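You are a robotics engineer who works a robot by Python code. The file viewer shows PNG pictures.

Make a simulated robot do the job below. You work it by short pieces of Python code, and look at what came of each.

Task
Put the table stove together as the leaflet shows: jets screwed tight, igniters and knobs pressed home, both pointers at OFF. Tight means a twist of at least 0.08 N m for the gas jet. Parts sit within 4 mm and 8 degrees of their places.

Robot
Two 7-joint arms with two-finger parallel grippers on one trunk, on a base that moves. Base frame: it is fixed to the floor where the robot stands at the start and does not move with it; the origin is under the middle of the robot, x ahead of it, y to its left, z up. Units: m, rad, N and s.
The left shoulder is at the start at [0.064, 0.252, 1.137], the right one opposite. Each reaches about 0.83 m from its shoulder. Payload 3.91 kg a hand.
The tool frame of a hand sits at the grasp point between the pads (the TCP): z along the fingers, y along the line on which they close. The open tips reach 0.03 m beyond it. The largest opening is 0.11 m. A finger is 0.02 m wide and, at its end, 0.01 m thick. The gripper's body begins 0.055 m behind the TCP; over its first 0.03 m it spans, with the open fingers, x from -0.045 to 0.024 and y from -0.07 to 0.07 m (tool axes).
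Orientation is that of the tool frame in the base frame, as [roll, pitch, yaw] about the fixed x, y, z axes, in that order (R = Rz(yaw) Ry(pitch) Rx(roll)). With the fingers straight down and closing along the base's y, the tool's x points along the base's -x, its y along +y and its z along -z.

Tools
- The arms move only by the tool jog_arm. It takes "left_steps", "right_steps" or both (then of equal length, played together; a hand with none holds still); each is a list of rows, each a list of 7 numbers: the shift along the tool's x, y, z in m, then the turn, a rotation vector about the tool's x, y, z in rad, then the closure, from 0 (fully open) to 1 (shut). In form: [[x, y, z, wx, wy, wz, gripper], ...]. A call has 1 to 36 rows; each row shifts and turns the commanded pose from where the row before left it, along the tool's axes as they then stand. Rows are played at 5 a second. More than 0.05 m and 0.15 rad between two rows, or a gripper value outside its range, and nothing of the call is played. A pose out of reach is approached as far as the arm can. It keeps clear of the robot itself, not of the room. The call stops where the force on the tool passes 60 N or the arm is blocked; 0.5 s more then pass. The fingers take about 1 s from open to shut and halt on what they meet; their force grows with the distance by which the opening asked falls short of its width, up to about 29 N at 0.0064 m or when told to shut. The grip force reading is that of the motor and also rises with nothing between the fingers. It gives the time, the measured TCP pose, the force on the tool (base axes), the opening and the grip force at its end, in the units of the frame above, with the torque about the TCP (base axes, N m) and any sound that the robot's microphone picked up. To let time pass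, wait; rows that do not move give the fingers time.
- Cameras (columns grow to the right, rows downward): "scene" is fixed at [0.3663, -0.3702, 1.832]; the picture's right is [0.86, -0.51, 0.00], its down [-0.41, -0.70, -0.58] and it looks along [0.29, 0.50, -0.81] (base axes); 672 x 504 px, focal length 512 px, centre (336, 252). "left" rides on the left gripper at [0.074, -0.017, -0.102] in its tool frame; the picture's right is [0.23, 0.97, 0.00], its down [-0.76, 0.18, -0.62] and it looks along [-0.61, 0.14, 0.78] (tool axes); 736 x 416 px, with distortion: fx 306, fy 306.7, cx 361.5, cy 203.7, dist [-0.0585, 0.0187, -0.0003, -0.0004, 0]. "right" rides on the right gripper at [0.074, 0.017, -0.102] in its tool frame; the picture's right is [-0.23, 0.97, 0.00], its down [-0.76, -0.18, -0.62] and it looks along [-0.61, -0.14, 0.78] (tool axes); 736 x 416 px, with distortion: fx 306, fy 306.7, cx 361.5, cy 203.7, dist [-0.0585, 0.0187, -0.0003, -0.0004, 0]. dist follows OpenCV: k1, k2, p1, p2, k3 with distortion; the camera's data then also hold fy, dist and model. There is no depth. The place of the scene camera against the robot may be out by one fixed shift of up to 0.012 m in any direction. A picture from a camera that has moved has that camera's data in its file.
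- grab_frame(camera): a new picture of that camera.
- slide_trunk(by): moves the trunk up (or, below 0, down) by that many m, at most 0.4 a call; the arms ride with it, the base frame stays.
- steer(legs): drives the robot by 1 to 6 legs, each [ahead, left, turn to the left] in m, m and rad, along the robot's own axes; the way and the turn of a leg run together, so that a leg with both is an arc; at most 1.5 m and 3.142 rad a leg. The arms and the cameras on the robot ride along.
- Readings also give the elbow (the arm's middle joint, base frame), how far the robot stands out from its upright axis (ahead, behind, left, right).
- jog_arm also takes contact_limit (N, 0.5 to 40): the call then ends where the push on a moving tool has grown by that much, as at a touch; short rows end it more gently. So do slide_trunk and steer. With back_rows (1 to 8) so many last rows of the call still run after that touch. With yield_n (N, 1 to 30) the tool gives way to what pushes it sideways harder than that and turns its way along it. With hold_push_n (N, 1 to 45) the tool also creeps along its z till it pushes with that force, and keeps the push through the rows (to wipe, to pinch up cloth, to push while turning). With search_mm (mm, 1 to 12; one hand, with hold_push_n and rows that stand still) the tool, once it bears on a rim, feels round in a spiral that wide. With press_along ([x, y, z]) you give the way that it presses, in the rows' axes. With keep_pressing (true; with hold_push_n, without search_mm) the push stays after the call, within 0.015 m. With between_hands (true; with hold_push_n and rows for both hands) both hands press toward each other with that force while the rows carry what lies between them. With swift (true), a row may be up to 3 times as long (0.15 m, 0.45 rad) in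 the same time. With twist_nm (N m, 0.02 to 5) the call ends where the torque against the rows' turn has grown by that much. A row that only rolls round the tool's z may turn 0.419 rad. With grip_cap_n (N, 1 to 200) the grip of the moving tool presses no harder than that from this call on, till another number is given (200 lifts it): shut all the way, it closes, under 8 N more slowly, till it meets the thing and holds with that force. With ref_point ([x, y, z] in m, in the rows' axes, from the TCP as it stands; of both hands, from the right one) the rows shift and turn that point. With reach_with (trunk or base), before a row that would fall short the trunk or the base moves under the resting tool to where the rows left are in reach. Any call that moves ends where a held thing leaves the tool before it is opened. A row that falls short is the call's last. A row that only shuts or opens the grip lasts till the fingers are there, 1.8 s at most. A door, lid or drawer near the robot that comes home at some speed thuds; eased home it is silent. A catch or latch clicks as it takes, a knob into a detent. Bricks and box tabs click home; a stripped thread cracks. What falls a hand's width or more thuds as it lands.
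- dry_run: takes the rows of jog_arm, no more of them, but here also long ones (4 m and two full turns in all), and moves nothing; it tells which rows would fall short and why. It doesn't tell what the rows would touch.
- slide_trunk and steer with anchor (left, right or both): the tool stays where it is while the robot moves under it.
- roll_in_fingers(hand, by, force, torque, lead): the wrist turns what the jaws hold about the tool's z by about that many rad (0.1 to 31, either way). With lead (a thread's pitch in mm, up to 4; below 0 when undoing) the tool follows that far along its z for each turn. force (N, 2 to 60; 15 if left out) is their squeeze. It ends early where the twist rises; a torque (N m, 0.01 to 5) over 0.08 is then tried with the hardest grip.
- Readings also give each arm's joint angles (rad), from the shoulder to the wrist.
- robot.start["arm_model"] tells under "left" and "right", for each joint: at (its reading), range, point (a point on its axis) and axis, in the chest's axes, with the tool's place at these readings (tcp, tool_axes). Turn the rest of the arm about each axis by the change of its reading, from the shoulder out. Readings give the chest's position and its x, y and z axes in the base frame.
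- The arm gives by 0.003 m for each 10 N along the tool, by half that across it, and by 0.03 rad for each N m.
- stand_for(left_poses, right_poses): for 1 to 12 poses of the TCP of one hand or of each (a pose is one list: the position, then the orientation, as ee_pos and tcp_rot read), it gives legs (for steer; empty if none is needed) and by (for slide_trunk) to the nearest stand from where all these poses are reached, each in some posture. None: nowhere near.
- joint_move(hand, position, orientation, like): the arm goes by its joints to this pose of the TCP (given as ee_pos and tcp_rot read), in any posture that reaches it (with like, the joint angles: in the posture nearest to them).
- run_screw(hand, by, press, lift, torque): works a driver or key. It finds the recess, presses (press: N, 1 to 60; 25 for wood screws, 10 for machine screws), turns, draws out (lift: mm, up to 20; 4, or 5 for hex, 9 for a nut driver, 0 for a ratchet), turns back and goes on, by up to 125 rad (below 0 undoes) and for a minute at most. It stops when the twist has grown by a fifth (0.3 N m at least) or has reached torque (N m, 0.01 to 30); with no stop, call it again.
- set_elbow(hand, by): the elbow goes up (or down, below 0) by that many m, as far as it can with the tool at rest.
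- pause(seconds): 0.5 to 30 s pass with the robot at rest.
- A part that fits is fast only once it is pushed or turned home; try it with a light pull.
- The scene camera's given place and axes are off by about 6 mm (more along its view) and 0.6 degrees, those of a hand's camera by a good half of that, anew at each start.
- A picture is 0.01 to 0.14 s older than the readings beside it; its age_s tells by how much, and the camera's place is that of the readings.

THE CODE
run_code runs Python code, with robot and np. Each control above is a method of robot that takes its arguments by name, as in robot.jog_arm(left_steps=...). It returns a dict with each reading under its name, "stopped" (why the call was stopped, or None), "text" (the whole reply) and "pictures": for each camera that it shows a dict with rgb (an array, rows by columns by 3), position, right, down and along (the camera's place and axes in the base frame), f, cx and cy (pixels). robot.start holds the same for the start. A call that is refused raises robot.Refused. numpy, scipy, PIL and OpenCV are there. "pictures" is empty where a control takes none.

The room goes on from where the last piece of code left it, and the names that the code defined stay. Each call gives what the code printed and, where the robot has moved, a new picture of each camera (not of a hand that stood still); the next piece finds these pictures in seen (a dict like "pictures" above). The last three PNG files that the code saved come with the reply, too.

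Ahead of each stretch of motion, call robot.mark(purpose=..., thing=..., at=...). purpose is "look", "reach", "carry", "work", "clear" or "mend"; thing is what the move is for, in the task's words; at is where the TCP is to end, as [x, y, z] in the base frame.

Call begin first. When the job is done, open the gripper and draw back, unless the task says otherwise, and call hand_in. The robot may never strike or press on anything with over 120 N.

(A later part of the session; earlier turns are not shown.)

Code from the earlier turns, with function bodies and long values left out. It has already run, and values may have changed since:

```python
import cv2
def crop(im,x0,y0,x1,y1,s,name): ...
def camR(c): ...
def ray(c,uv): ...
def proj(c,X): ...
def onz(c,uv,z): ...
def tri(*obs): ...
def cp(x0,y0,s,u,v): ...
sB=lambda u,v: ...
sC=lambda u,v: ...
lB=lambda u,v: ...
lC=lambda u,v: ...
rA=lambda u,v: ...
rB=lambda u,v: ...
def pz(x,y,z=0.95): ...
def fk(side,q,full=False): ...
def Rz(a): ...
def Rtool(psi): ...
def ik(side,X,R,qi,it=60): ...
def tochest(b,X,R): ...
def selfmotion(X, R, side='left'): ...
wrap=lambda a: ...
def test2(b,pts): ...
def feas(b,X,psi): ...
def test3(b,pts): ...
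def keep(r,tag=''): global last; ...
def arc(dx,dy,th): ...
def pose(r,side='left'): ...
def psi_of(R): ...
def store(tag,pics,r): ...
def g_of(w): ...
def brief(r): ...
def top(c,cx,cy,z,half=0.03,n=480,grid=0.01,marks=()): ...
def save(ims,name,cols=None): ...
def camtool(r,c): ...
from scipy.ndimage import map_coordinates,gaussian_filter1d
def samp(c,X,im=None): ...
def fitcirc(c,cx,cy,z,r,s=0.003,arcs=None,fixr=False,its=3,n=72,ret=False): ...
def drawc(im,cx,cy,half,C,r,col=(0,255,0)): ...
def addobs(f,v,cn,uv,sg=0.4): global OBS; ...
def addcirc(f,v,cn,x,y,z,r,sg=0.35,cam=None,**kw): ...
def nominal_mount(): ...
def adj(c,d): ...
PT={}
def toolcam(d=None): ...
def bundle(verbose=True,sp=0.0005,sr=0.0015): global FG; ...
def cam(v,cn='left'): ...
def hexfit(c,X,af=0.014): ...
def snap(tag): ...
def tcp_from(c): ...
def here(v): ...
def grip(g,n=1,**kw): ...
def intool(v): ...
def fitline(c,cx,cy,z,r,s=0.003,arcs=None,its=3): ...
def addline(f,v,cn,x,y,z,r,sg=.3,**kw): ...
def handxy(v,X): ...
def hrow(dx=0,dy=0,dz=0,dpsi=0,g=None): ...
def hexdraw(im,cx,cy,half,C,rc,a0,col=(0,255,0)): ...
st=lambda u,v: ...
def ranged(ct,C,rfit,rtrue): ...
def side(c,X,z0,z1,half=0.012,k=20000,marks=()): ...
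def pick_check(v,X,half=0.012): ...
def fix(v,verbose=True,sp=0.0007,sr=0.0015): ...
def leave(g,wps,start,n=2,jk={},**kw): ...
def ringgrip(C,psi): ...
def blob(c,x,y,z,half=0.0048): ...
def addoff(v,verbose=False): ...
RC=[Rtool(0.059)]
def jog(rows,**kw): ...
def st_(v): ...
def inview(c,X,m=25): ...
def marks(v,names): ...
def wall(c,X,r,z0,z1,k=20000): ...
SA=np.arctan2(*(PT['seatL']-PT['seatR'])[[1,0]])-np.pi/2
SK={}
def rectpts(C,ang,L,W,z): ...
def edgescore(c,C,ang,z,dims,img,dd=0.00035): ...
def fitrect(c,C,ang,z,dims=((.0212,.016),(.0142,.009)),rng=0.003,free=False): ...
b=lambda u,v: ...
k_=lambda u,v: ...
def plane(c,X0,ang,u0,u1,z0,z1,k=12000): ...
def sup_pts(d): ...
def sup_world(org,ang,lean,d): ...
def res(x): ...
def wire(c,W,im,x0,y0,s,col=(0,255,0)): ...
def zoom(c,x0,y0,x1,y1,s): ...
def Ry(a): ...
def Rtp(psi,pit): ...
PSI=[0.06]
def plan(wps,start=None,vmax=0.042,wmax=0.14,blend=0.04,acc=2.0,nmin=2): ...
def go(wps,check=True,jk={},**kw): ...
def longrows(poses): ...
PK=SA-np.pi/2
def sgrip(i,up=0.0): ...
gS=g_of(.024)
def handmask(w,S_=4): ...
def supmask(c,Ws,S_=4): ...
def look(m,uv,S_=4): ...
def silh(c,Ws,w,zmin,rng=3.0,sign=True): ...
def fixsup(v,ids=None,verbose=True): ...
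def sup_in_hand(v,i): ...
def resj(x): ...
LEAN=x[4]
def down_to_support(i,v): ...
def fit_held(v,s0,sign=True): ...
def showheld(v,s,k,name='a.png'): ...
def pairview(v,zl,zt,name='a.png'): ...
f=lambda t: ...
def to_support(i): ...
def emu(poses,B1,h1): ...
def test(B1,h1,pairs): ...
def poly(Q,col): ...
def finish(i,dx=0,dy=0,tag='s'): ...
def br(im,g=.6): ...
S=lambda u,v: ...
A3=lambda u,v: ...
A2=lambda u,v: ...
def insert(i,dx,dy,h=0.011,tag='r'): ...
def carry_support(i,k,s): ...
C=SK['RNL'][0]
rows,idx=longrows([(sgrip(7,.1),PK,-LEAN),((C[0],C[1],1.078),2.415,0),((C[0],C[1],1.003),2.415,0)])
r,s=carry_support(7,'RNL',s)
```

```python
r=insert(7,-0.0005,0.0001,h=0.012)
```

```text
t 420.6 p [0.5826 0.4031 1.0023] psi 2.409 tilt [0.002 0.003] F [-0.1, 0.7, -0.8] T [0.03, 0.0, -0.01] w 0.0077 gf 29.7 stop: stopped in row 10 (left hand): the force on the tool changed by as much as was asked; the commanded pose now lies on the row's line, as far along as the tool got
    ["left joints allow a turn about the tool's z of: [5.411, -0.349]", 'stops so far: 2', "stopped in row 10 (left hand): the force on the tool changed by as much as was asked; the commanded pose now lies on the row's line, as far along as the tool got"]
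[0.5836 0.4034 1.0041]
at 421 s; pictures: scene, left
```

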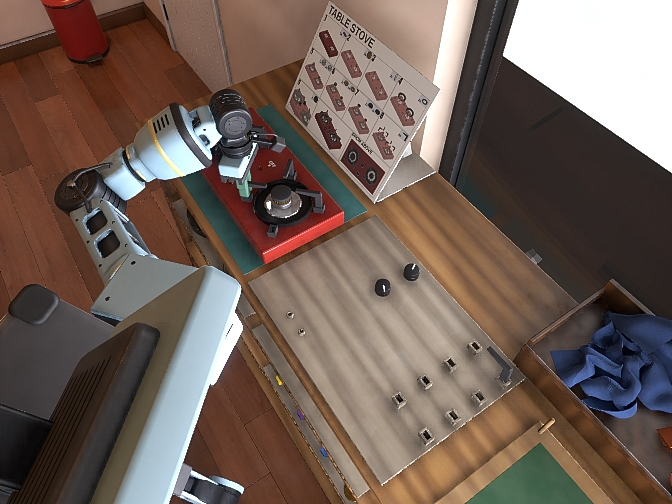

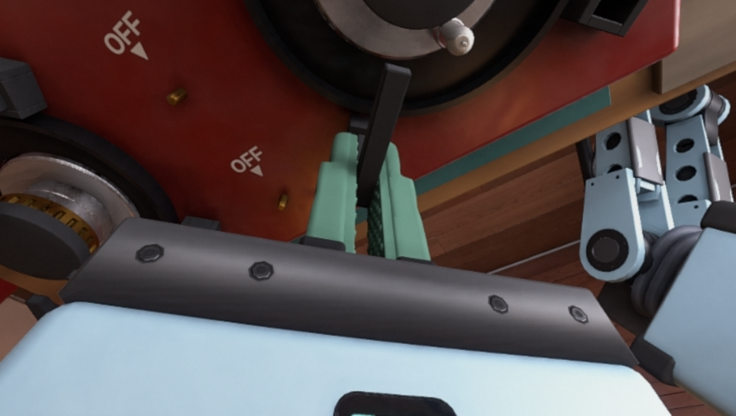

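```python
r=to_support(8)
print(here('s8h')[0],sup_in_hand('s8h',8))
```

```text
t 421.2 p [0.5833 0.4032 1.0036] psi 2.411 tilt [0.002 0.003] F [-0.1, 0.6, -0.1] T [-0.02, -0.02, 0.02] w 0.0235 gf 0.0 stop: None
    ["left joints allow a turn about the tool's z of: [5.411, -0.349]", 'stops so far: 2']
t 427.7 p [ 0.8168 -0.2081  1.0024] psi -1.512 tilt [-0.078 -0.007] F [0.6, -0.3, 0.2] T [0.0, 0.04, -0.01] w 0.0235 gf 0.0 stop: None
    ["left joints allow a turn about the tool's z of: [2.618, -3.316]", 'stops so far: 2']
fixsup s8h 28 [ 0.0004  0.0005 -0.0001 -0.0004  0.0004  0.0003 -0.6792] rms 0.46 tcp [ 0.8178 -0.2086  1.0031]
[ 0.8178 -0.2086  1.0031] (array([-0.0009, -0.0001, -0.0949]), 'up', array([-0.0003,  0.0027,  1.    ]), 'arm', array([-1.    , -0.0007, -0.0003]))
at 428 s; pictures: scene, left
```

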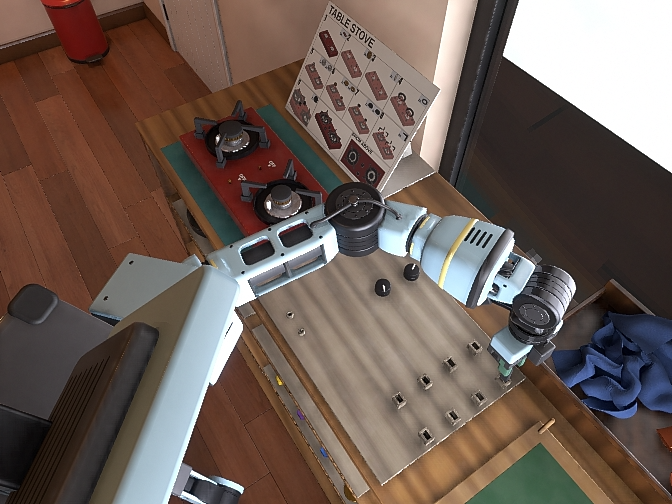

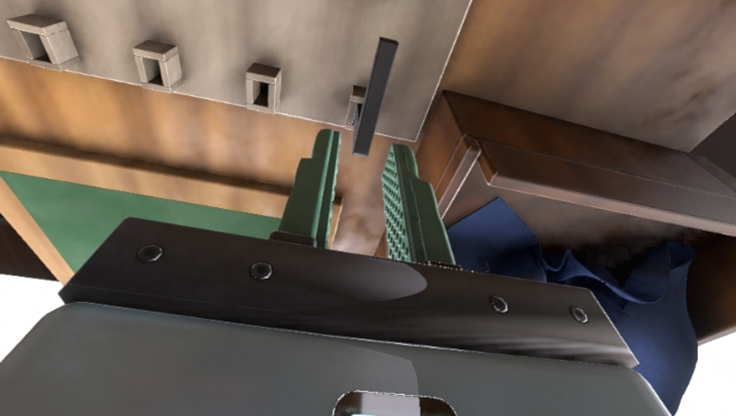

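```python
c8=cam('s8h');c7=cam('s7h')
print('side top',tri((c8,(490,182)),(c7,(604,206))))
print('lip',tri((c8,(479,152)),(c7,(586,175))))
print('cloth corner',tri((c8,(500,197)),(c7,(583,213))))
print('cloth crest',tri((c8,(568,248)),(c7,(636,262))))
```

```text
side top (array([ 0.8733, -0.1958,  0.9935]), [0.0004, 0.0004])
lip (array([ 0.8719, -0.1928,  0.974 ]), [0.0001, 0.0001])
cloth corner (array([ 0.9122, -0.2269,  0.9572]), [0.0002, 0.0002])
cloth crest (array([ 0.9861, -0.2538,  0.9611]), [0.0012, 0.0012])
at 428 s; pictures: none, as the robot has not moved
```

```python
r,s=down_to_support(8,'s8h')
```

```text
t 429.2 p [ 0.8169 -0.2099  0.9585] psi -1.510 tilt [-0.077 -0.006] F [0.1, 0.5, -0.3] T [-0.01, 0.0, 0.0] w 0.0235 gf 0.0 stop: None
    ["left joints allow a turn about the tool's z of: [2.618, -3.316]", 'stops so far: 2']
fixsup s8g 25 [-0.001  -0.0003  0.0012  0.0005 -0.0005 -0.0001  0.0485] rms 0.32 tcp [ 0.8174 -0.2105  0.9596]
(array([ 0.0008,  0.0005, -0.0514]), 'up', array([-0.002 ,  0.0031,  1.    ]), 'arm', array([-1.    ,  0.0014, -0.002 ]))
at 429 s; pictures: scene, left
```

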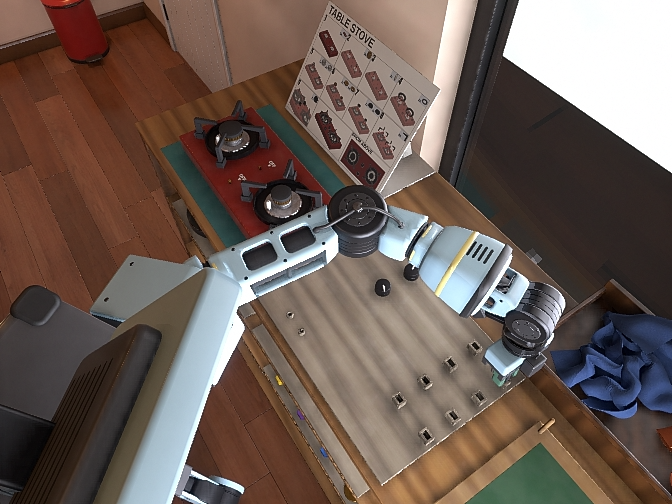

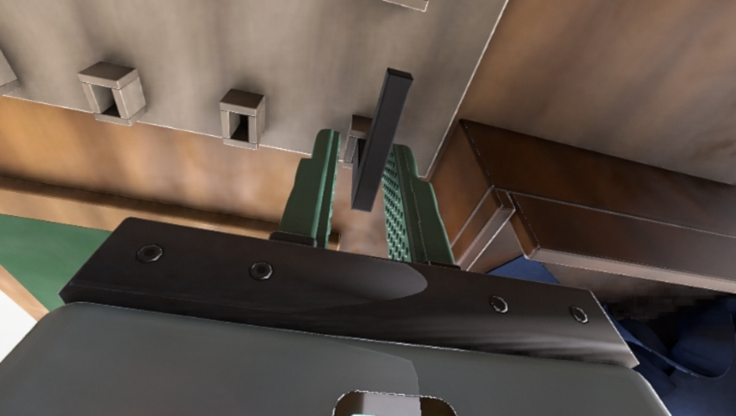

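```python
r,s=carry_support(8,'RNR',s)
```

```text
t 429.8 p [ 0.8171 -0.2103  0.9614] psi -1.510 tilt [-0.078 -0.006] F [0.7, 0.2, 0.1] T [-0.01, -0.05, 0.0] w 0.0076 gf 29.2 stop: None
    ["left joints allow a turn about the tool's z of: [2.618, -3.316]", 'stops so far: 2']
held s8c 14 [ 0.0005 -0.0003  0.0037  0.0007]
t 433.8 p [0.5907 0.2886 1.0327] psi -2.297 tilt [ 0.001 -0.002] F [0.3, -0.4, -0.7] T [0.01, -0.01, 0.0] w 0.0076 gf 28.9 stop: None
    ["left joints allow a turn about the tool's z of: [1.222, -4.712]", 'stops so far: 2']
[0.5915 0.288  1.0339]
at 434 s; pictures: scene, left, a.png
```

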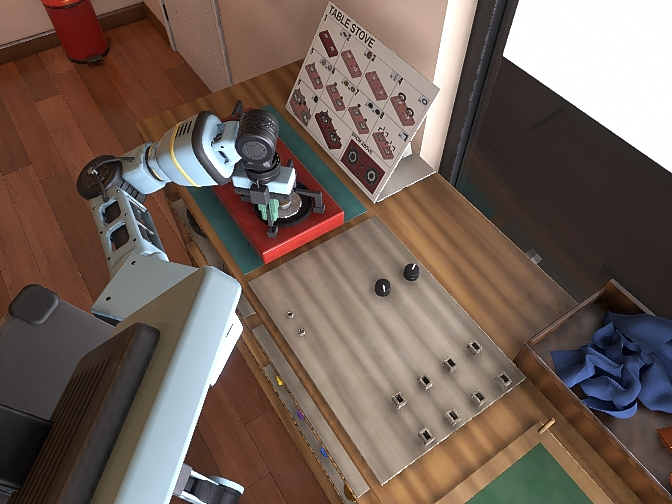

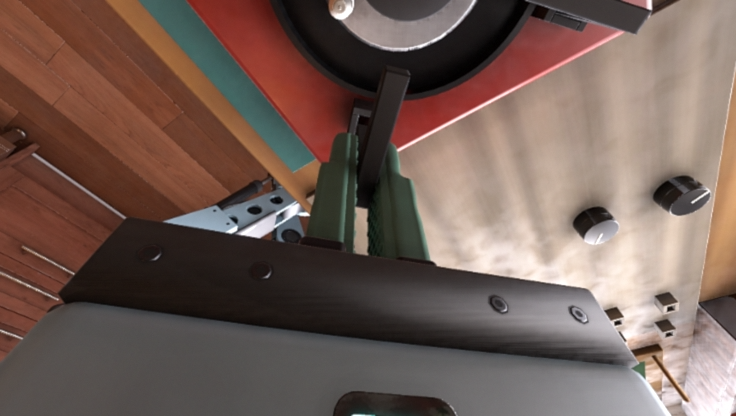

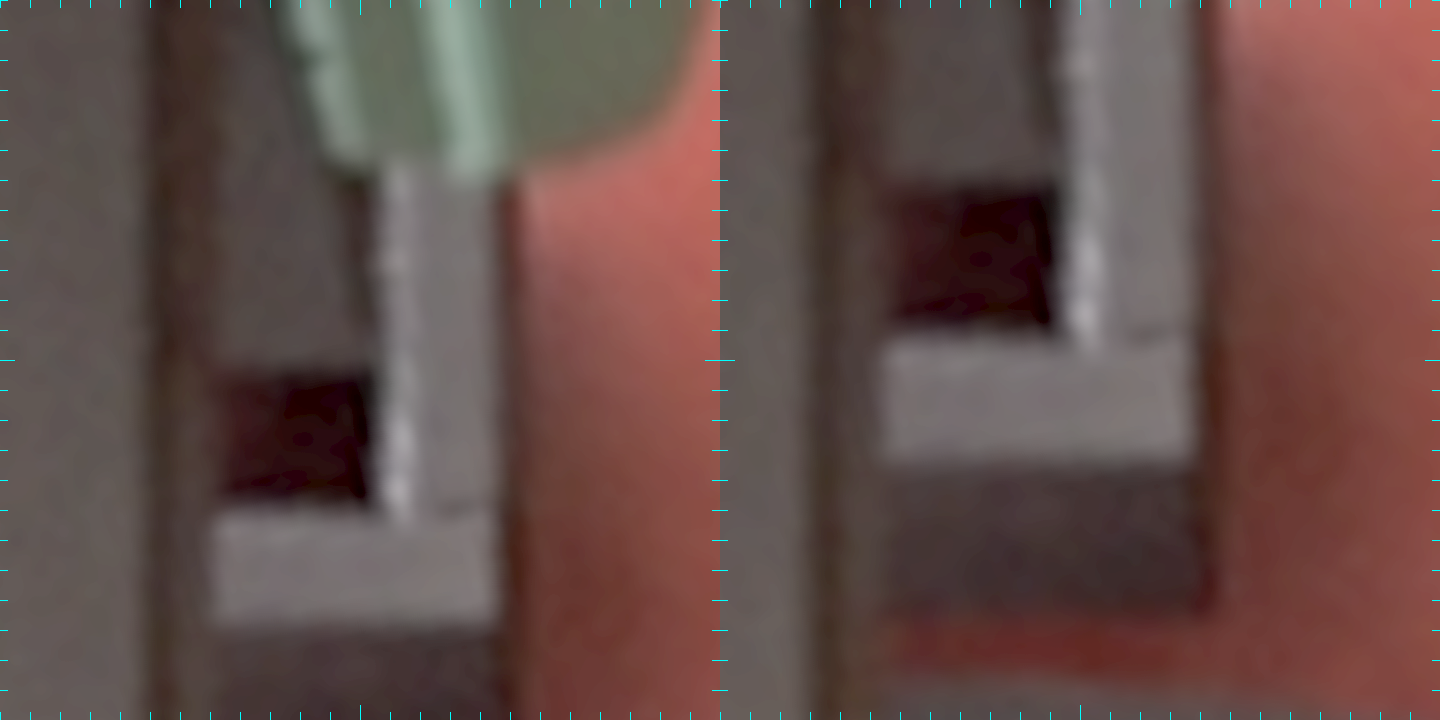

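```python
r=insert(8,0.0012,0.0014,h=0.014)
```

```text
t 436.6 p [0.591  0.2871 1.0037] psi -2.298 tilt [0.002 0.003] F [-2.1, 1.9, 0.9] T [0.05, 0.14, -0.01] w 0.0076 gf 29.0 stop: stopped in row 10 (left hand): the force on the tool changed by as much as was asked; the commanded pose now lies on the row's line, as far along as the tool got
    ["left joints allow a turn about the tool's z of: [1.222, -4.712]", 'stops so far: 2', "stopped in row 10 (left hand): the force on the tool changed by as much as was asked; the commanded pose now lies on the row's line, as far along as the tool got"]
[0.5917 0.2865 1.0026]
at 437 s; pictures: scene, left
```

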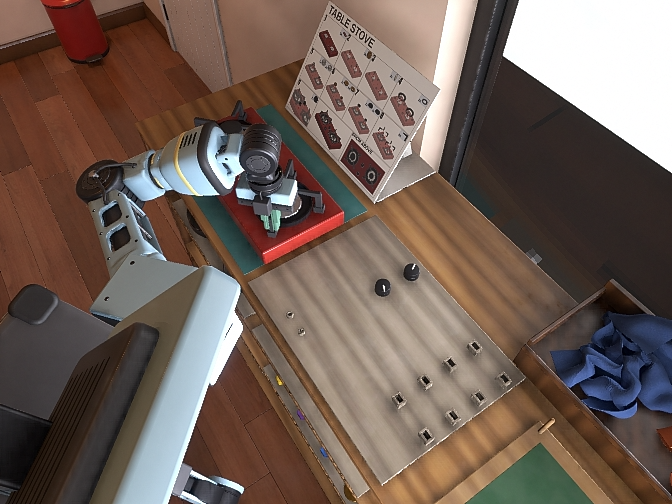

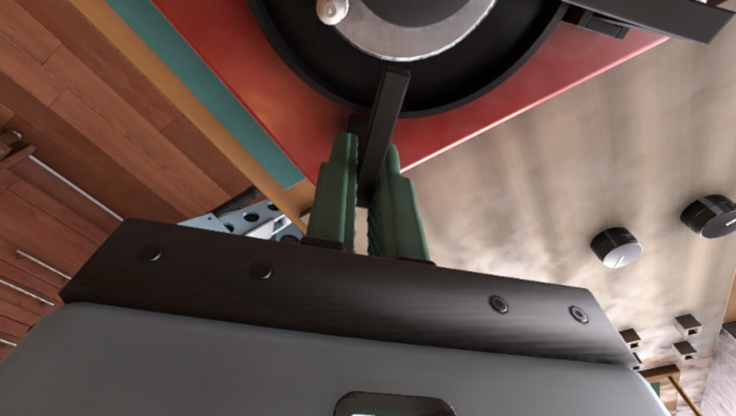

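```python
save([br(zoom(cam('s5p'),0,50,240,240,5),.7),br(zoom(cam('s6p'),420,140,660,330,5),.7)],'a.png')
ims=[]
for v in ['kLh','rBh','cSh','s8p','rAp','rAq']:
    c=cam(v);ims.append(br(top(c,0.77,0.067,0.93,0.07,480,.01),.7))
save([np.vstack([np.hstack(ims[:3]),np.hstack(ims[3:])])],'b.png')
```

```text
at 437 s; pictures: b.png
```

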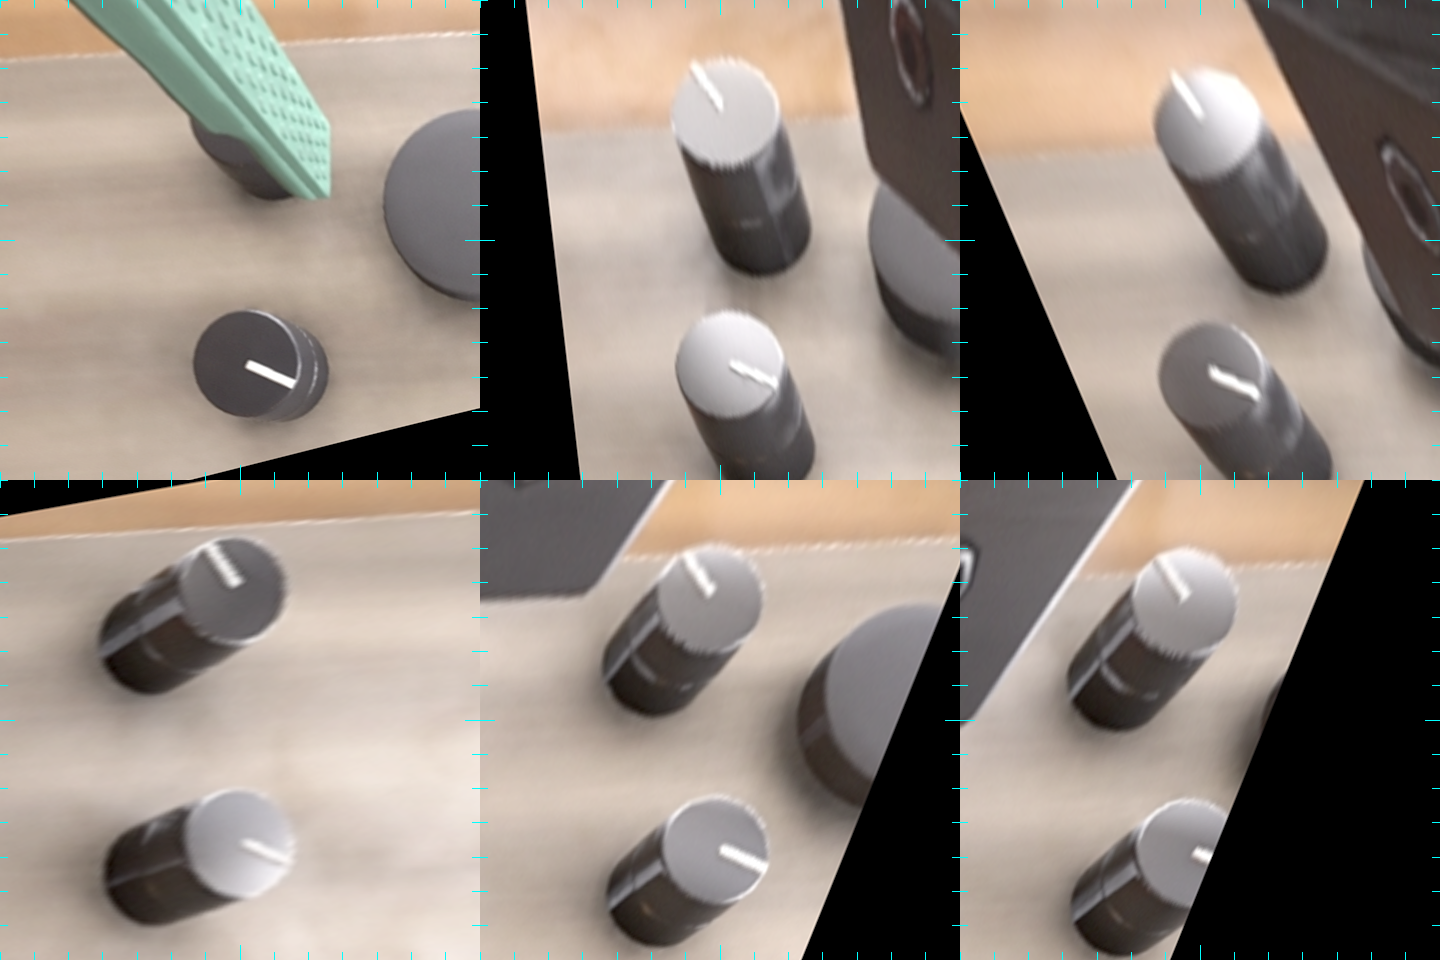

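```python
save([br(zoom(cam('s5p'),0,50,240,240,4),.7),br(zoom(cam('s6p'),420,140,660,330,4),.7)],'c.png')
for name,C,vs in [('k1',(0.7335,0.065),['kLh','rBh','cSh','s8p','rAp','s8r']),('k2',(0.807,0.069),['rBh','cSh','s8p','rAp','rAq'])]:
    obs=[]
    for v in vs:
        c=cam(v);X,rr,e,fr=fitcirc(c,C[0],C[1],0.93,0.0155,s=0.003)
        print(name,v,X,round(rr,4),round(e,5),round(fr,2));obs.append((c,proj(c,X)))
    print(tri(*obs))
```

```text
k1 kLh [0.7338 0.0655 0.93  ] 0.0152 8e-05 0.96
k1 rBh [0.7337 0.0643 0.93  ] 0.0156 0.00018 0.9
k1 cSh [0.7302 0.0642 0.93  ] 0.015 0.00019 0.82
k1 s8p [0.7337 0.0669 0.93  ] 0.0156 0.00021 0.78
k1 rAp [0.7318 0.0685 0.93  ] 0.0149 0.00016 0.82
k1 s8r [0.7323 0.0693 0.93  ] 0.0155 0.00024 0.85
(array([0.7339, 0.0659, 0.9285]), [0.0004, 0.0017, 0.001, 0.0007, 0.0009, 0.0006])
k2 rBh [0.8073 0.0656 0.93  ] 0.0159 0.00031 0.68
k2 cSh [0.8042 0.065  0.93  ] 0.0155 0.00021 0.88
k2 s8p [0.8074 0.0695 0.93  ] 0.0154 0.0003 0.67
k2 rAp [0.8051 0.0706 0.93  ] 0.0158 0.00032 0.65
k2 rAq [0.8042 0.0718 0.93  ] 0.0157 0.00026 0.64
(array([0.809 , 0.0673, 0.9276]), [0.0016, 0.0005, 0.0007, 0.0009, 0.0012])
at 437 s; pictures: c.png
```

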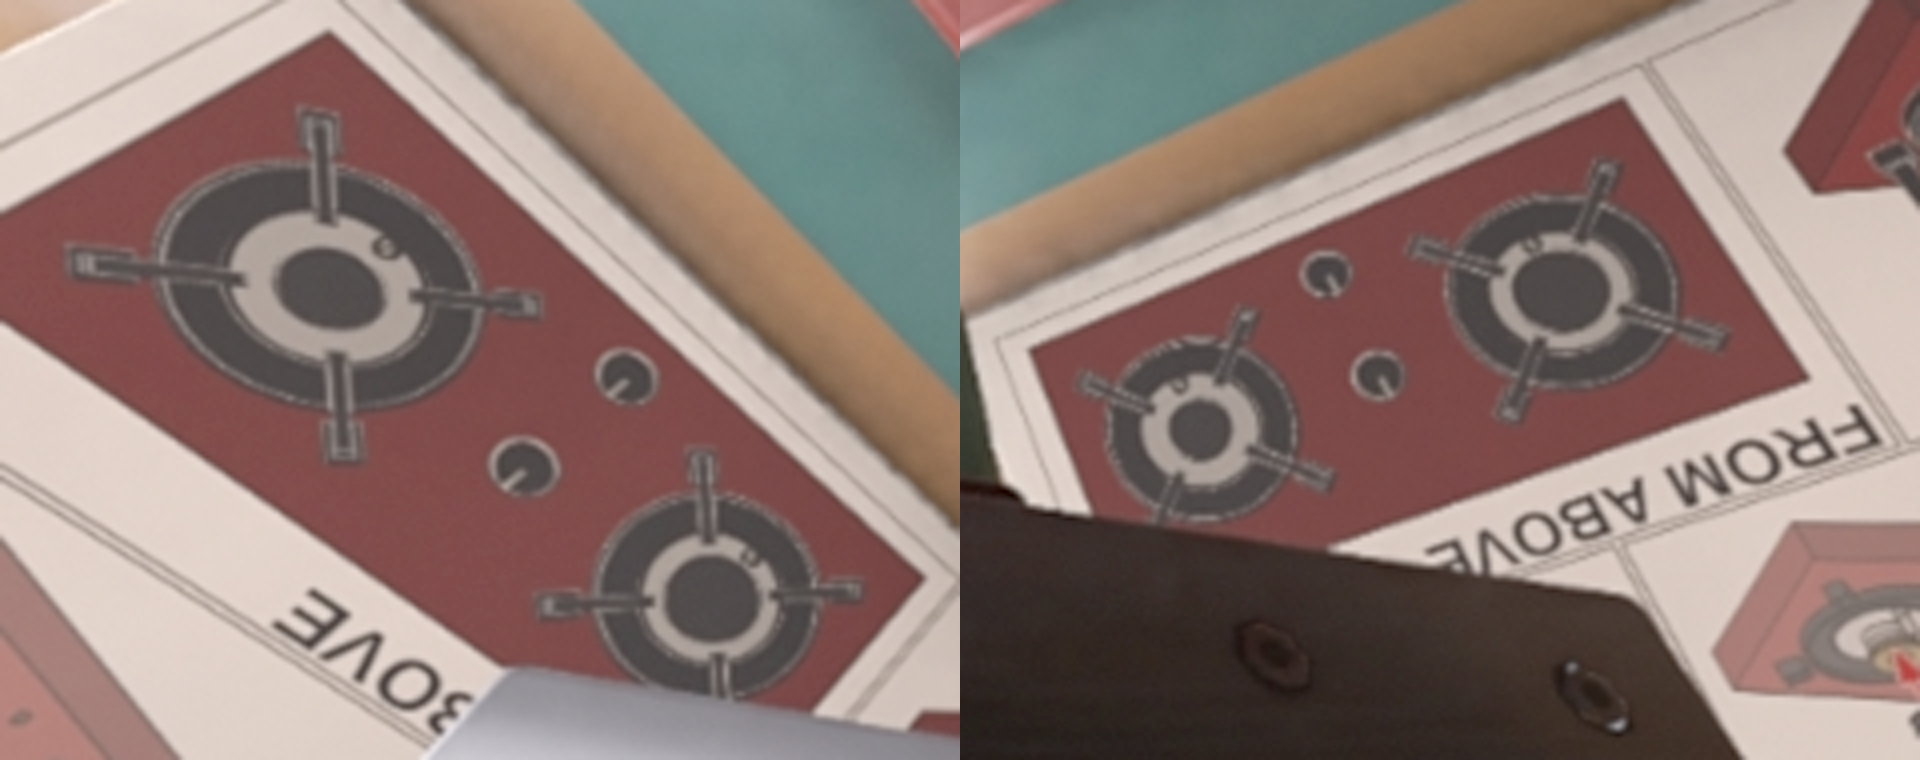

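```python
SPN=np.array([0.569,0.4697,0.9502]);SPF=np.array([0.6488,0.4743,0.9502])
VS=['s3p','s3r','s3s','s4p','s4r','s4s','s5p','s5r','s7p','s7r']
for v in VS:
    addoff(v);fix(v)
def inview(c,X,m=15):
    u=proj(c,X);return m<u[0]<736-m and m<u[1]<230
ims=[]
for nm,X in (('F',SPF),('N',SPN)):
    for v in VS:
        c=cam(v)
        if nm=='N' and v not in ('s5p','s5r','s7p','s7r'): continue
        im=br(side(c,X,0.944,0.968,half=0.008,k=16000),.7).copy();cv2.putText(im,nm+' '+v,(120,30),0,.6,(0,255,0),1);ims.append(im[:384,:256])
print(len(ims))
save([np.vstack([np.hstack(ims[:7]),np.hstack(ims[7:14])])],'a.png')
```

```text
fix s3p 1 [-0.0008 -0.0007 -0.0004  0.0007 -0.0008  0.0001] cost 1.6 tcp [0.6952 0.5437 1.0314]
fix s3r 2 [-0.0001 -0.0001 -0.0002  0.     -0.0002  0.0002] cost 0.2 tcp [0.6939 0.5428 1.0179]
fix s3s 2 [ 0.     -0.0009 -0.0005  0.0006 -0.0003  0.0006] cost 1.5 tcp [0.6941 0.5428 1.0034]
fix s4p 2 [-0.0007  0.0006  0.0005 -0.0005 -0.0009  0.0003] cost 1.6 tcp [0.5752 0.5359 1.0327]
fix s4r 2 [-0.     -0.0002  0.0001  0.0002 -0.     -0.0001] cost 0.1 tcp [0.5758 0.5367 1.0173]
fix s4s 2 [ 0.0005 -0.0005  0.      0.0004  0.0004  0.    ] cost 0.8 tcp [0.5761 0.5365 1.0031]
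fix s5p 2 [ 0.0011  0.0005 -0.0004 -0.0003  0.0011  0.0003] cost 1.9 tcp [0.7024 0.4125 1.0309]
fix s5r 2 [ 0.0003 -0.0009  0.0002  0.0006  0.0002 -0.0002] cost 1.4 tcp [0.7011 0.4106 1.0034]
fix s7p 2 [ 0.0005  0.0007  0.0006 -0.0008  0.0006  0.    ] cost 1.5 tcp [0.5829 0.4051 1.0315]
fix s7r 2 [-0.0001 -0.0002  0.0006 -0.      0.0001  0.0001] cost 0.8 tcp [0.5835 0.4036 1.0035]
14
at 437 s; pictures: a.png
```

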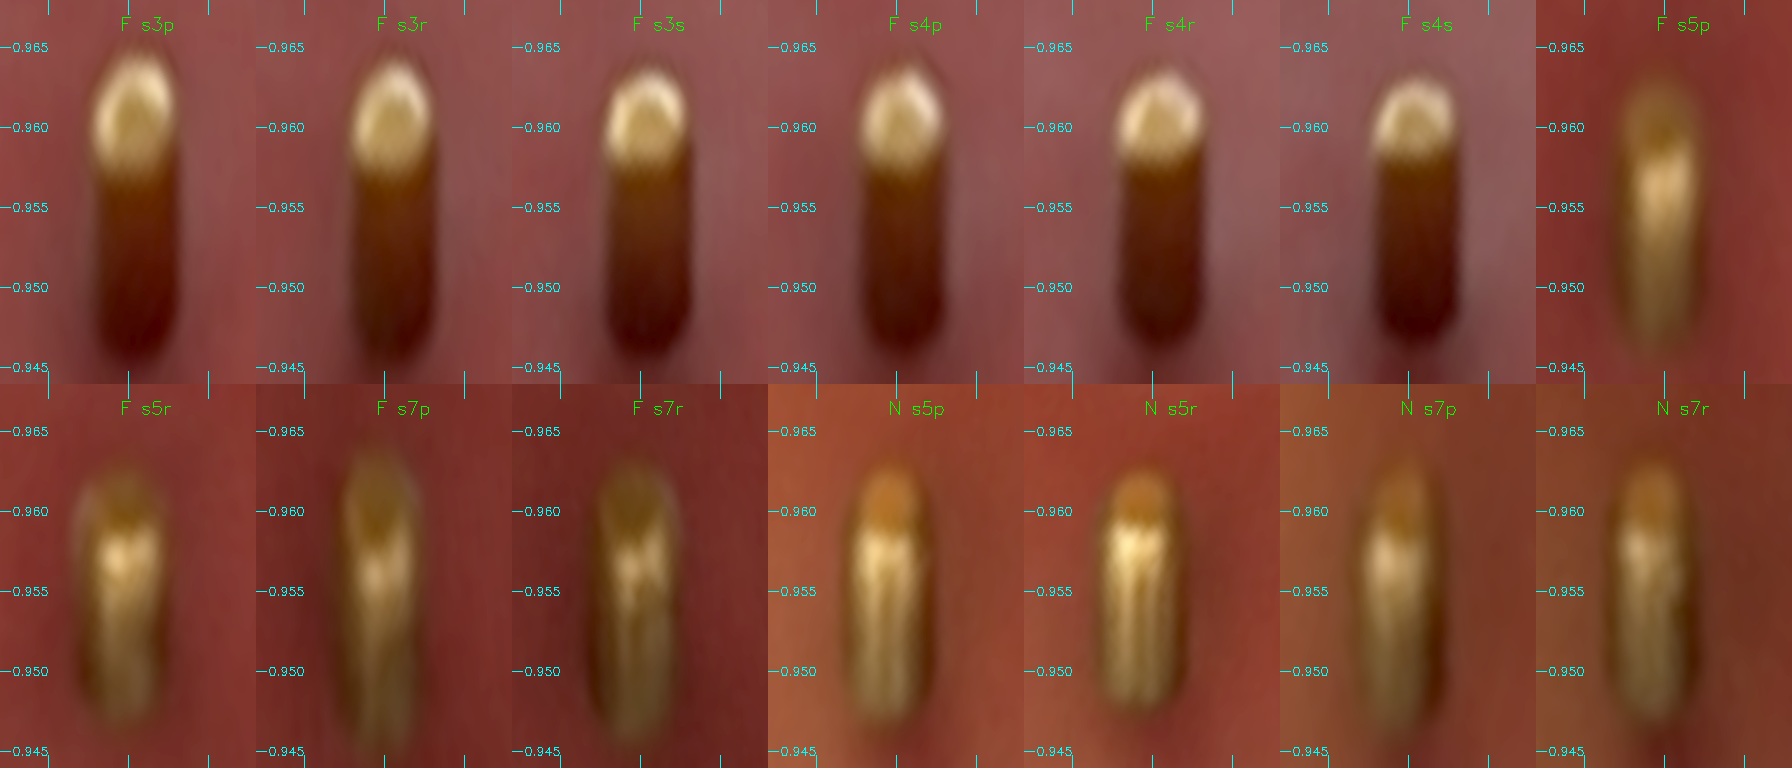

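```python
SPN=np.array([0.5687,0.4696,0.9603]);SPF=np.array([0.6484,0.4742,0.9603])
KN={1:np.array([0.7339,0.0659,0.9285]),2:np.array([0.809,0.0673,0.9283])};KA={1:-1.989,2:0.588}
gK=g_of(.048);KZ=0.9435
print(SA)
p,R=pose(last)
robot.mark(purpose='clear',thing='pan support',at=[float(p[0]),float(p[1]),1.056])
r=jog([hrow(g=gS)])
p,R=pose(last);K=KN[2];psi=PSI[0]
robot.mark(purpose='reach',thing='knob',at=[float(K[0]),float(K[1]),0.982])
r=go([((p[0],p[1],1.062),psi,None,0),((p[0]+.035,p[1]-.045,1.066),psi+.1,None,0),((K[0],K[1],1.02),-1.77,gK,0),((K[0],K[1],0.982),-1.77,gK,0)],start=(p,RC[0]),blend=0.025,acc=1.5)
snap('n2h');print(here('n2h')[0])
def pointer(c,C,z):
    th=np.radians(np.arange(0,360,0.5));rr=np.linspace(0.005,0.0135,12)
    X=np.stack([C[0]+rr[None]*np.cos(th)[:,None],C[1]+rr[None]*np.sin(th)[:,None],np.full((len(th),12),z)],-1)
    I=samp(c,X).min(2).mean(1);I=I-np.median(I);k=np.argmax(gaussian_filter1d(I,6,mode='wrap'))
    j=(k+np.arange(-40,41))%len(th);w=np.clip(I[j]-.35*I[k],0,None)
    return float(wrap(th[k]+np.radians(.5)*(w*np.arange(-40,41)).sum()/w.sum()))
c=cam('n2h');X,rr,e,fr=fitcirc(c,K[0],K[1],0.9285,0.0155);print(X,rr,e,fr,pointer(c,X,0.929))
im=br(top(c,K[0],K[1],0.9285,.03,700,.005),.7);save([im],'a.png')
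```

```text
0.059096155113729454
t 437.1 p [0.5922 0.285  1.0025] psi -2.298 tilt [0.002 0.003] F [-0.6, 0.0, 0.0] T [-0.01, 0.0, 0.0] w 0.0237 gf 0.2 stop: None
    ["left joints allow a turn about the tool's z of: [1.222, -4.712]", 'stops so far: 2']
t 439.7 p [0.8067 0.0671 0.9804] psi -1.773 tilt [-0.     0.003] F [0.6, -0.1, 0.3] T [-0.02, 0.0, -0.01] w 0.0475 gf 0.1 stop: None
    ["left joints allow a turn about the tool's z of: [2.094, -3.84]", 'stops so far: 2']
[0.8079 0.066  0.9807]
[0.8082 0.0678 0.9285] 0.01514266552854636 0.0001221237617217083 0.8194444444444444 0.5699549754722182
at 440 s; pictures: scene, left, a.png
```

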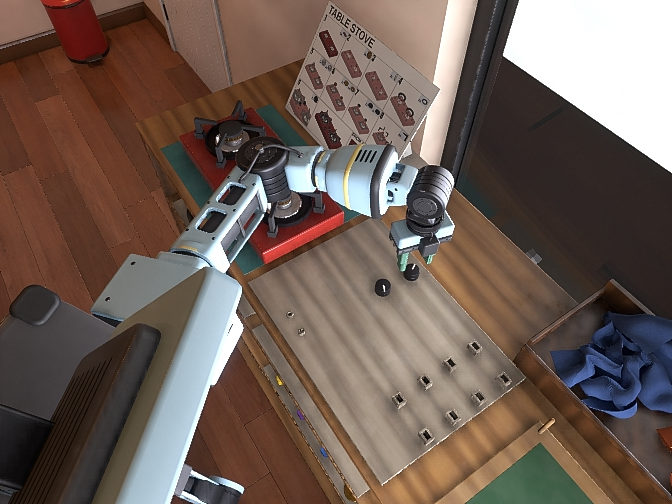

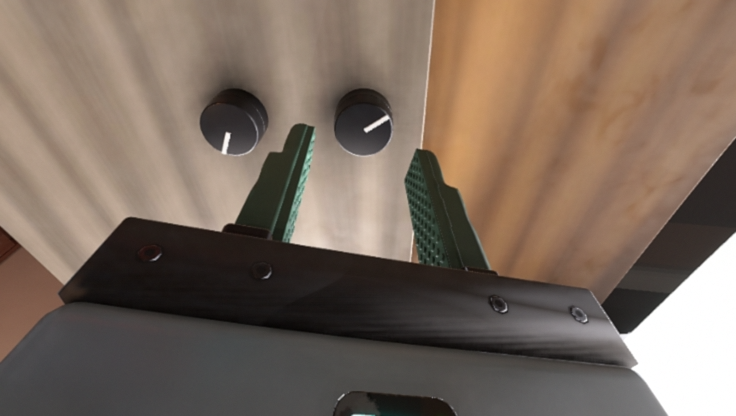

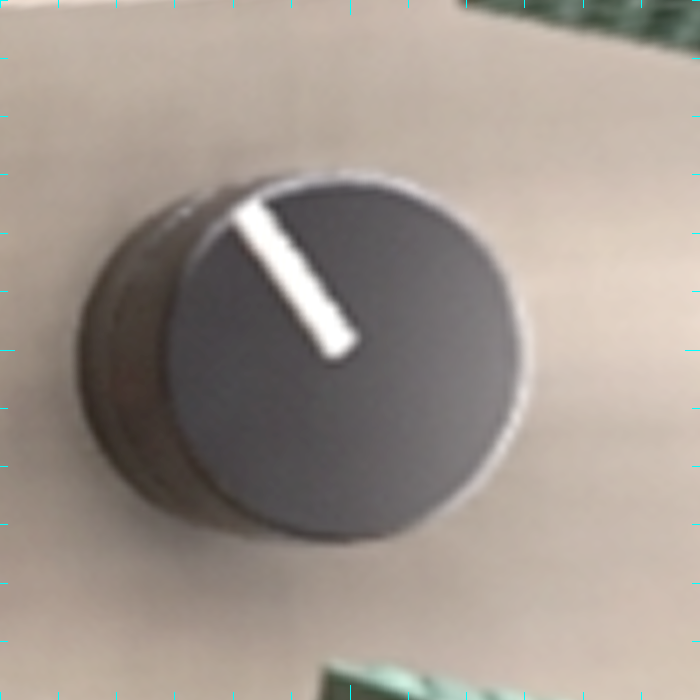

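```python
p=here('n2h')[0];T=np.array([X[0],X[1],KZ]);T[:2]-=.2*(T[:2]-p[:2])
robot.mark(purpose='reach',thing='knob',at=[float(t) for t in T])
r=go([((T[0],T[1],0.962),-1.77,None,0),(T,-1.77,None,0)],start=(p,RC[0]),vmax=0.016)
snap('n2g');c=cam('n2g');print(here('n2g')[0])
X2,rr,e,fr=fitcirc(c,X[0],X[1],0.9285,0.0155);print(X2,rr,e,fr,pointer(c,X2,0.929),handxy('n2g',X2))
c1=cam('n2h');print(tri((c1,proj(c1,X)),(c,proj(c,X2))))
Y1=fitcirc(c1,*KN[1],0.0155);Y2=fitcirc(c,*KN[1],0.0155);print(Y1,Y2)
ct=intool('n2g');save([br(top(ct,0,0,0.9285-here('n2g')[0][2],.03,700,.005),.7)],'a.png')
```

```text
t 441.2 p [0.8082 0.0686 0.9431] psi -1.775 tilt [-0.002  0.003] F [-0.4, 0.1, -0.6] T [0.0, 0.0, 0.02] w 0.0475 gf 0.1 stop: None
    ["left joints allow a turn about the tool's z of: [2.094, -3.84]", 'stops so far: 2']
[0.8095 0.0696 0.9424]
[0.8086 0.0695 0.9285] 0.01499104440386025 0.00014792953974634374 0.7916666666666666 0.5651019086892983 [ 0.0002 -0.0009 -0.0139]
(array([0.8084, 0.0632, 0.9188]), [0.0002, 0.0002])
(array([0.734 , 0.0667, 0.9285]), 0.015330656042027274, 8.633698258608997e-05, 0.9444444444444444) (array([0.7352, 0.0681, 0.9285]), 0.015208974653004748, 9.201508492511987e-05, 0.875)
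at 441 s; pictures: scene, left, a.png
```

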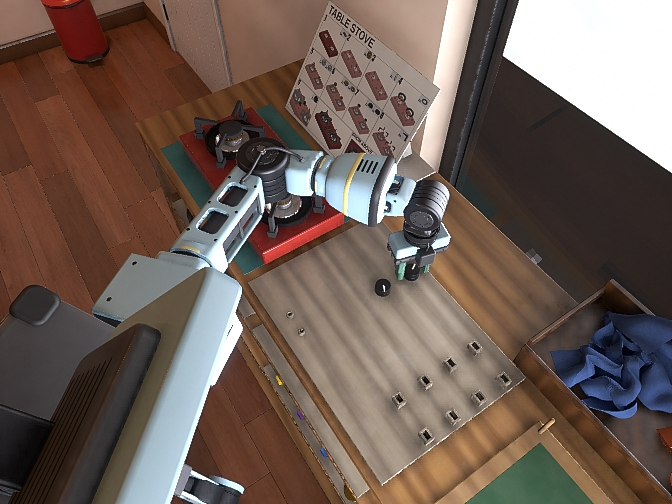

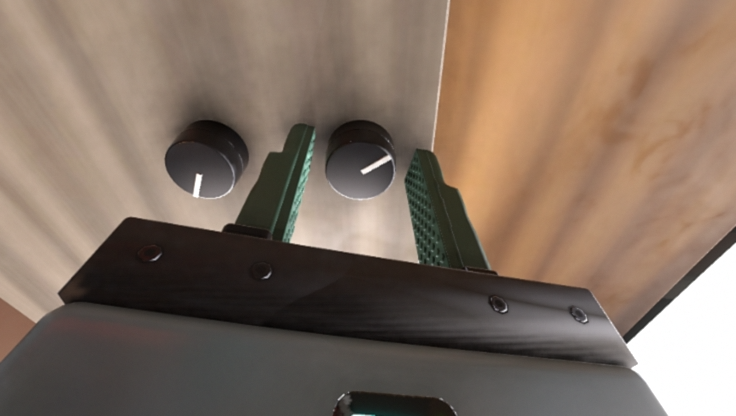

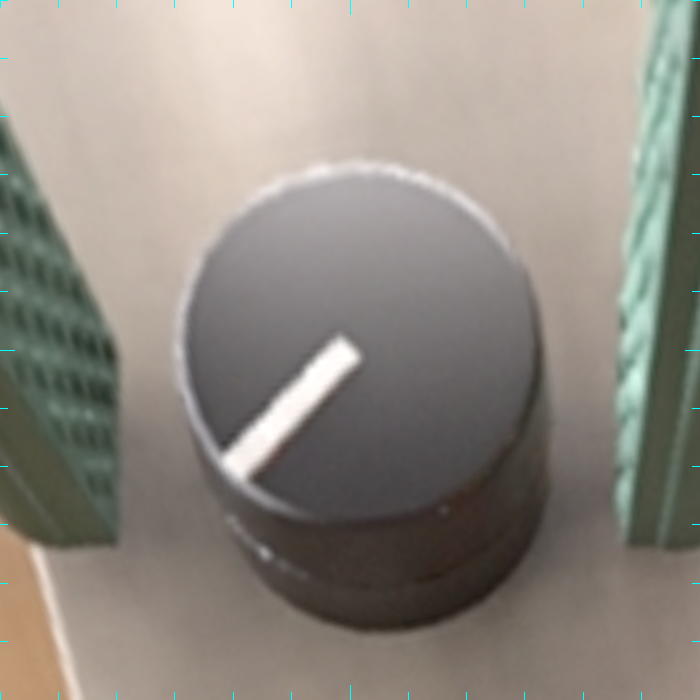

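```python
r=jog([hrow(g=1.0)]);snap('n2c');ct=intool('n2c')
def knob_in_hand(v,z=-0.0145):
    ct=intool(v);Xh,rr,e,fr=fitcirc(ct,0,0,z,0.0152,arcs=[(-55,55),(125,235)])
    # pointer: line fit on bright pixels
    n=400;h=.016;im=top(ct,Xh[0],Xh[1],z+.0003,h,n,0).astype(float).min(2);t=(np.arange(n)-(n-1)/2)*(2*h/n)
    x,y=np.meshgrid(-t,-t,indexing='ij');a0=pointer(ct,Xh,z+.0003)
    u=x*np.cos(a0)+y*np.sin(a0);w=-x*np.sin(a0)+y*np.cos(a0);m=(u>.002)&(u<.013)&(abs(w)<.003)
    bg=np.percentile(im[m],25);W=np.clip(im-bg-.4*(im[m].max()-bg),0,None)*m
    A=np.polyfit(u[m],w[m],1,w=np.sqrt(W[m]))
    print(v,Xh,round(rr,5),round(e,5),round(fr,2),'pointer',round(a0,3),round(a0+A[0],3));return Xh,a0+A[0],a0
Xh,a,a0=knob_in_hand('n2c');knob_in_hand('n2g');print(here('n2c')[0])
save([br(top(ct,0,0,-0.0145,.03,700,.005),.7),br(side(ct,Xh,-0.045,0.0,half=0.0225,k=15555.6),.7)[:700,:700]],'b.png')
```

```text
t 442.1 p [0.8079 0.0688 0.9431] psi -1.775 tilt [-0.     0.003] F [1.2, -0.1, -0.5] T [0.03, -0.02, -0.03] w 0.0329 gf 29.2 stop: None
    ["left joints allow a turn about the tool's z of: [2.094, -3.84]", 'stops so far: 2']
n2c [ 0.0008 -0.     -0.0145] 0.01502 0.00013 0.89 pointer 2.327 2.381
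n2g [ 0.0006 -0.0006 -0.0145] 0.015 9e-05 0.89 pointer 2.335 2.385
[0.8093 0.0698 0.9424]
at 442 s; pictures: scene, left, b.png
```

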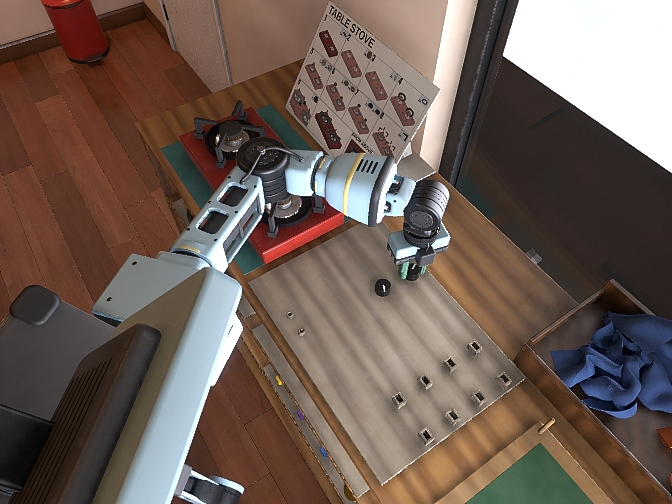

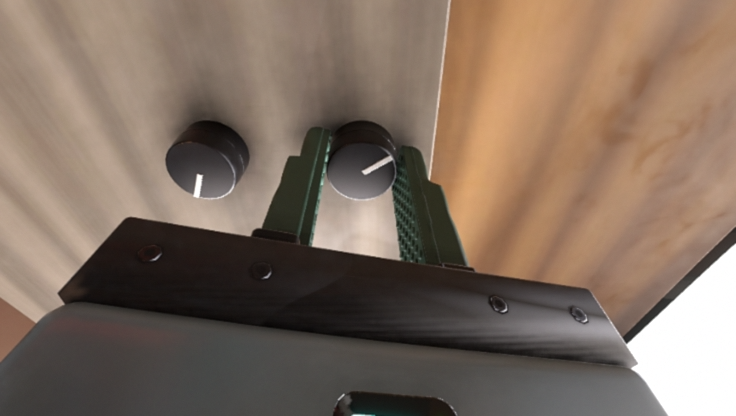

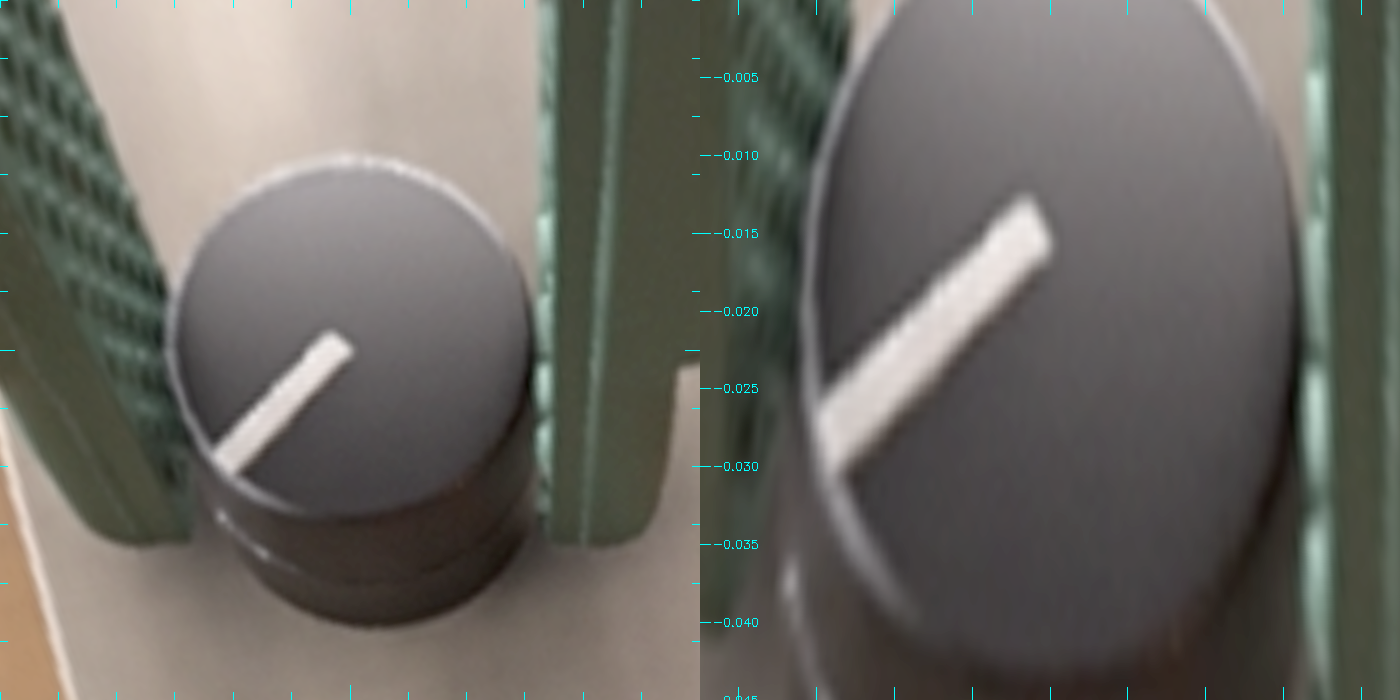

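```python
aH=2.372;psi=SA-aH;p=here('n2c')[0];off=Rz(psi)@np.array([Xh[0],Xh[1],0]);C=SPN-off
robot.mark(purpose='carry',thing='knob',at=[float(C[0]),float(C[1]),1.005])
r=go([((p[0],p[1],0.985),-1.775,None,0),((p[0]-.04,p[1]+.06,1.07),-1.86,None,0),((C[0],C[1],1.072),psi,None,0),((C[0],C[1],1.005),psi,None,0)],start=(p,RC[0]),blend=0.025,acc=1.5)
snap('n2p');addoff('n2p',True);print(here('n2p')[0]);Xh2,a,a0=knob_in_hand('n2p')
c=cam('n2p');save([br(top(c,0.6,0.47,0.9502,.09,900,.01,marks=[PT['offN'],PT['offF'],SPN,SPF]),.7)],'a.png')
```

```text
t 445.7 p [0.5683 0.4699 1.0066] psi -2.310 tilt [0.    0.006] F [0.4, 0.7, -0.2] T [0.01, -0.02, -0.04] w 0.0329 gf 29.0 stop: None
    ["left joints allow a turn about the tool's z of: [0.524, -5.411]", 'stops so far: 2']
offN n2p [0.593  0.4705 0.9502] 27.6
[0.569  0.468  1.0063]
n2p [ 0.0007  0.0003 -0.0145] 0.01562 0.00022 0.75 pointer 2.332 2.374
at 446 s; pictures: scene, left, a.png
```

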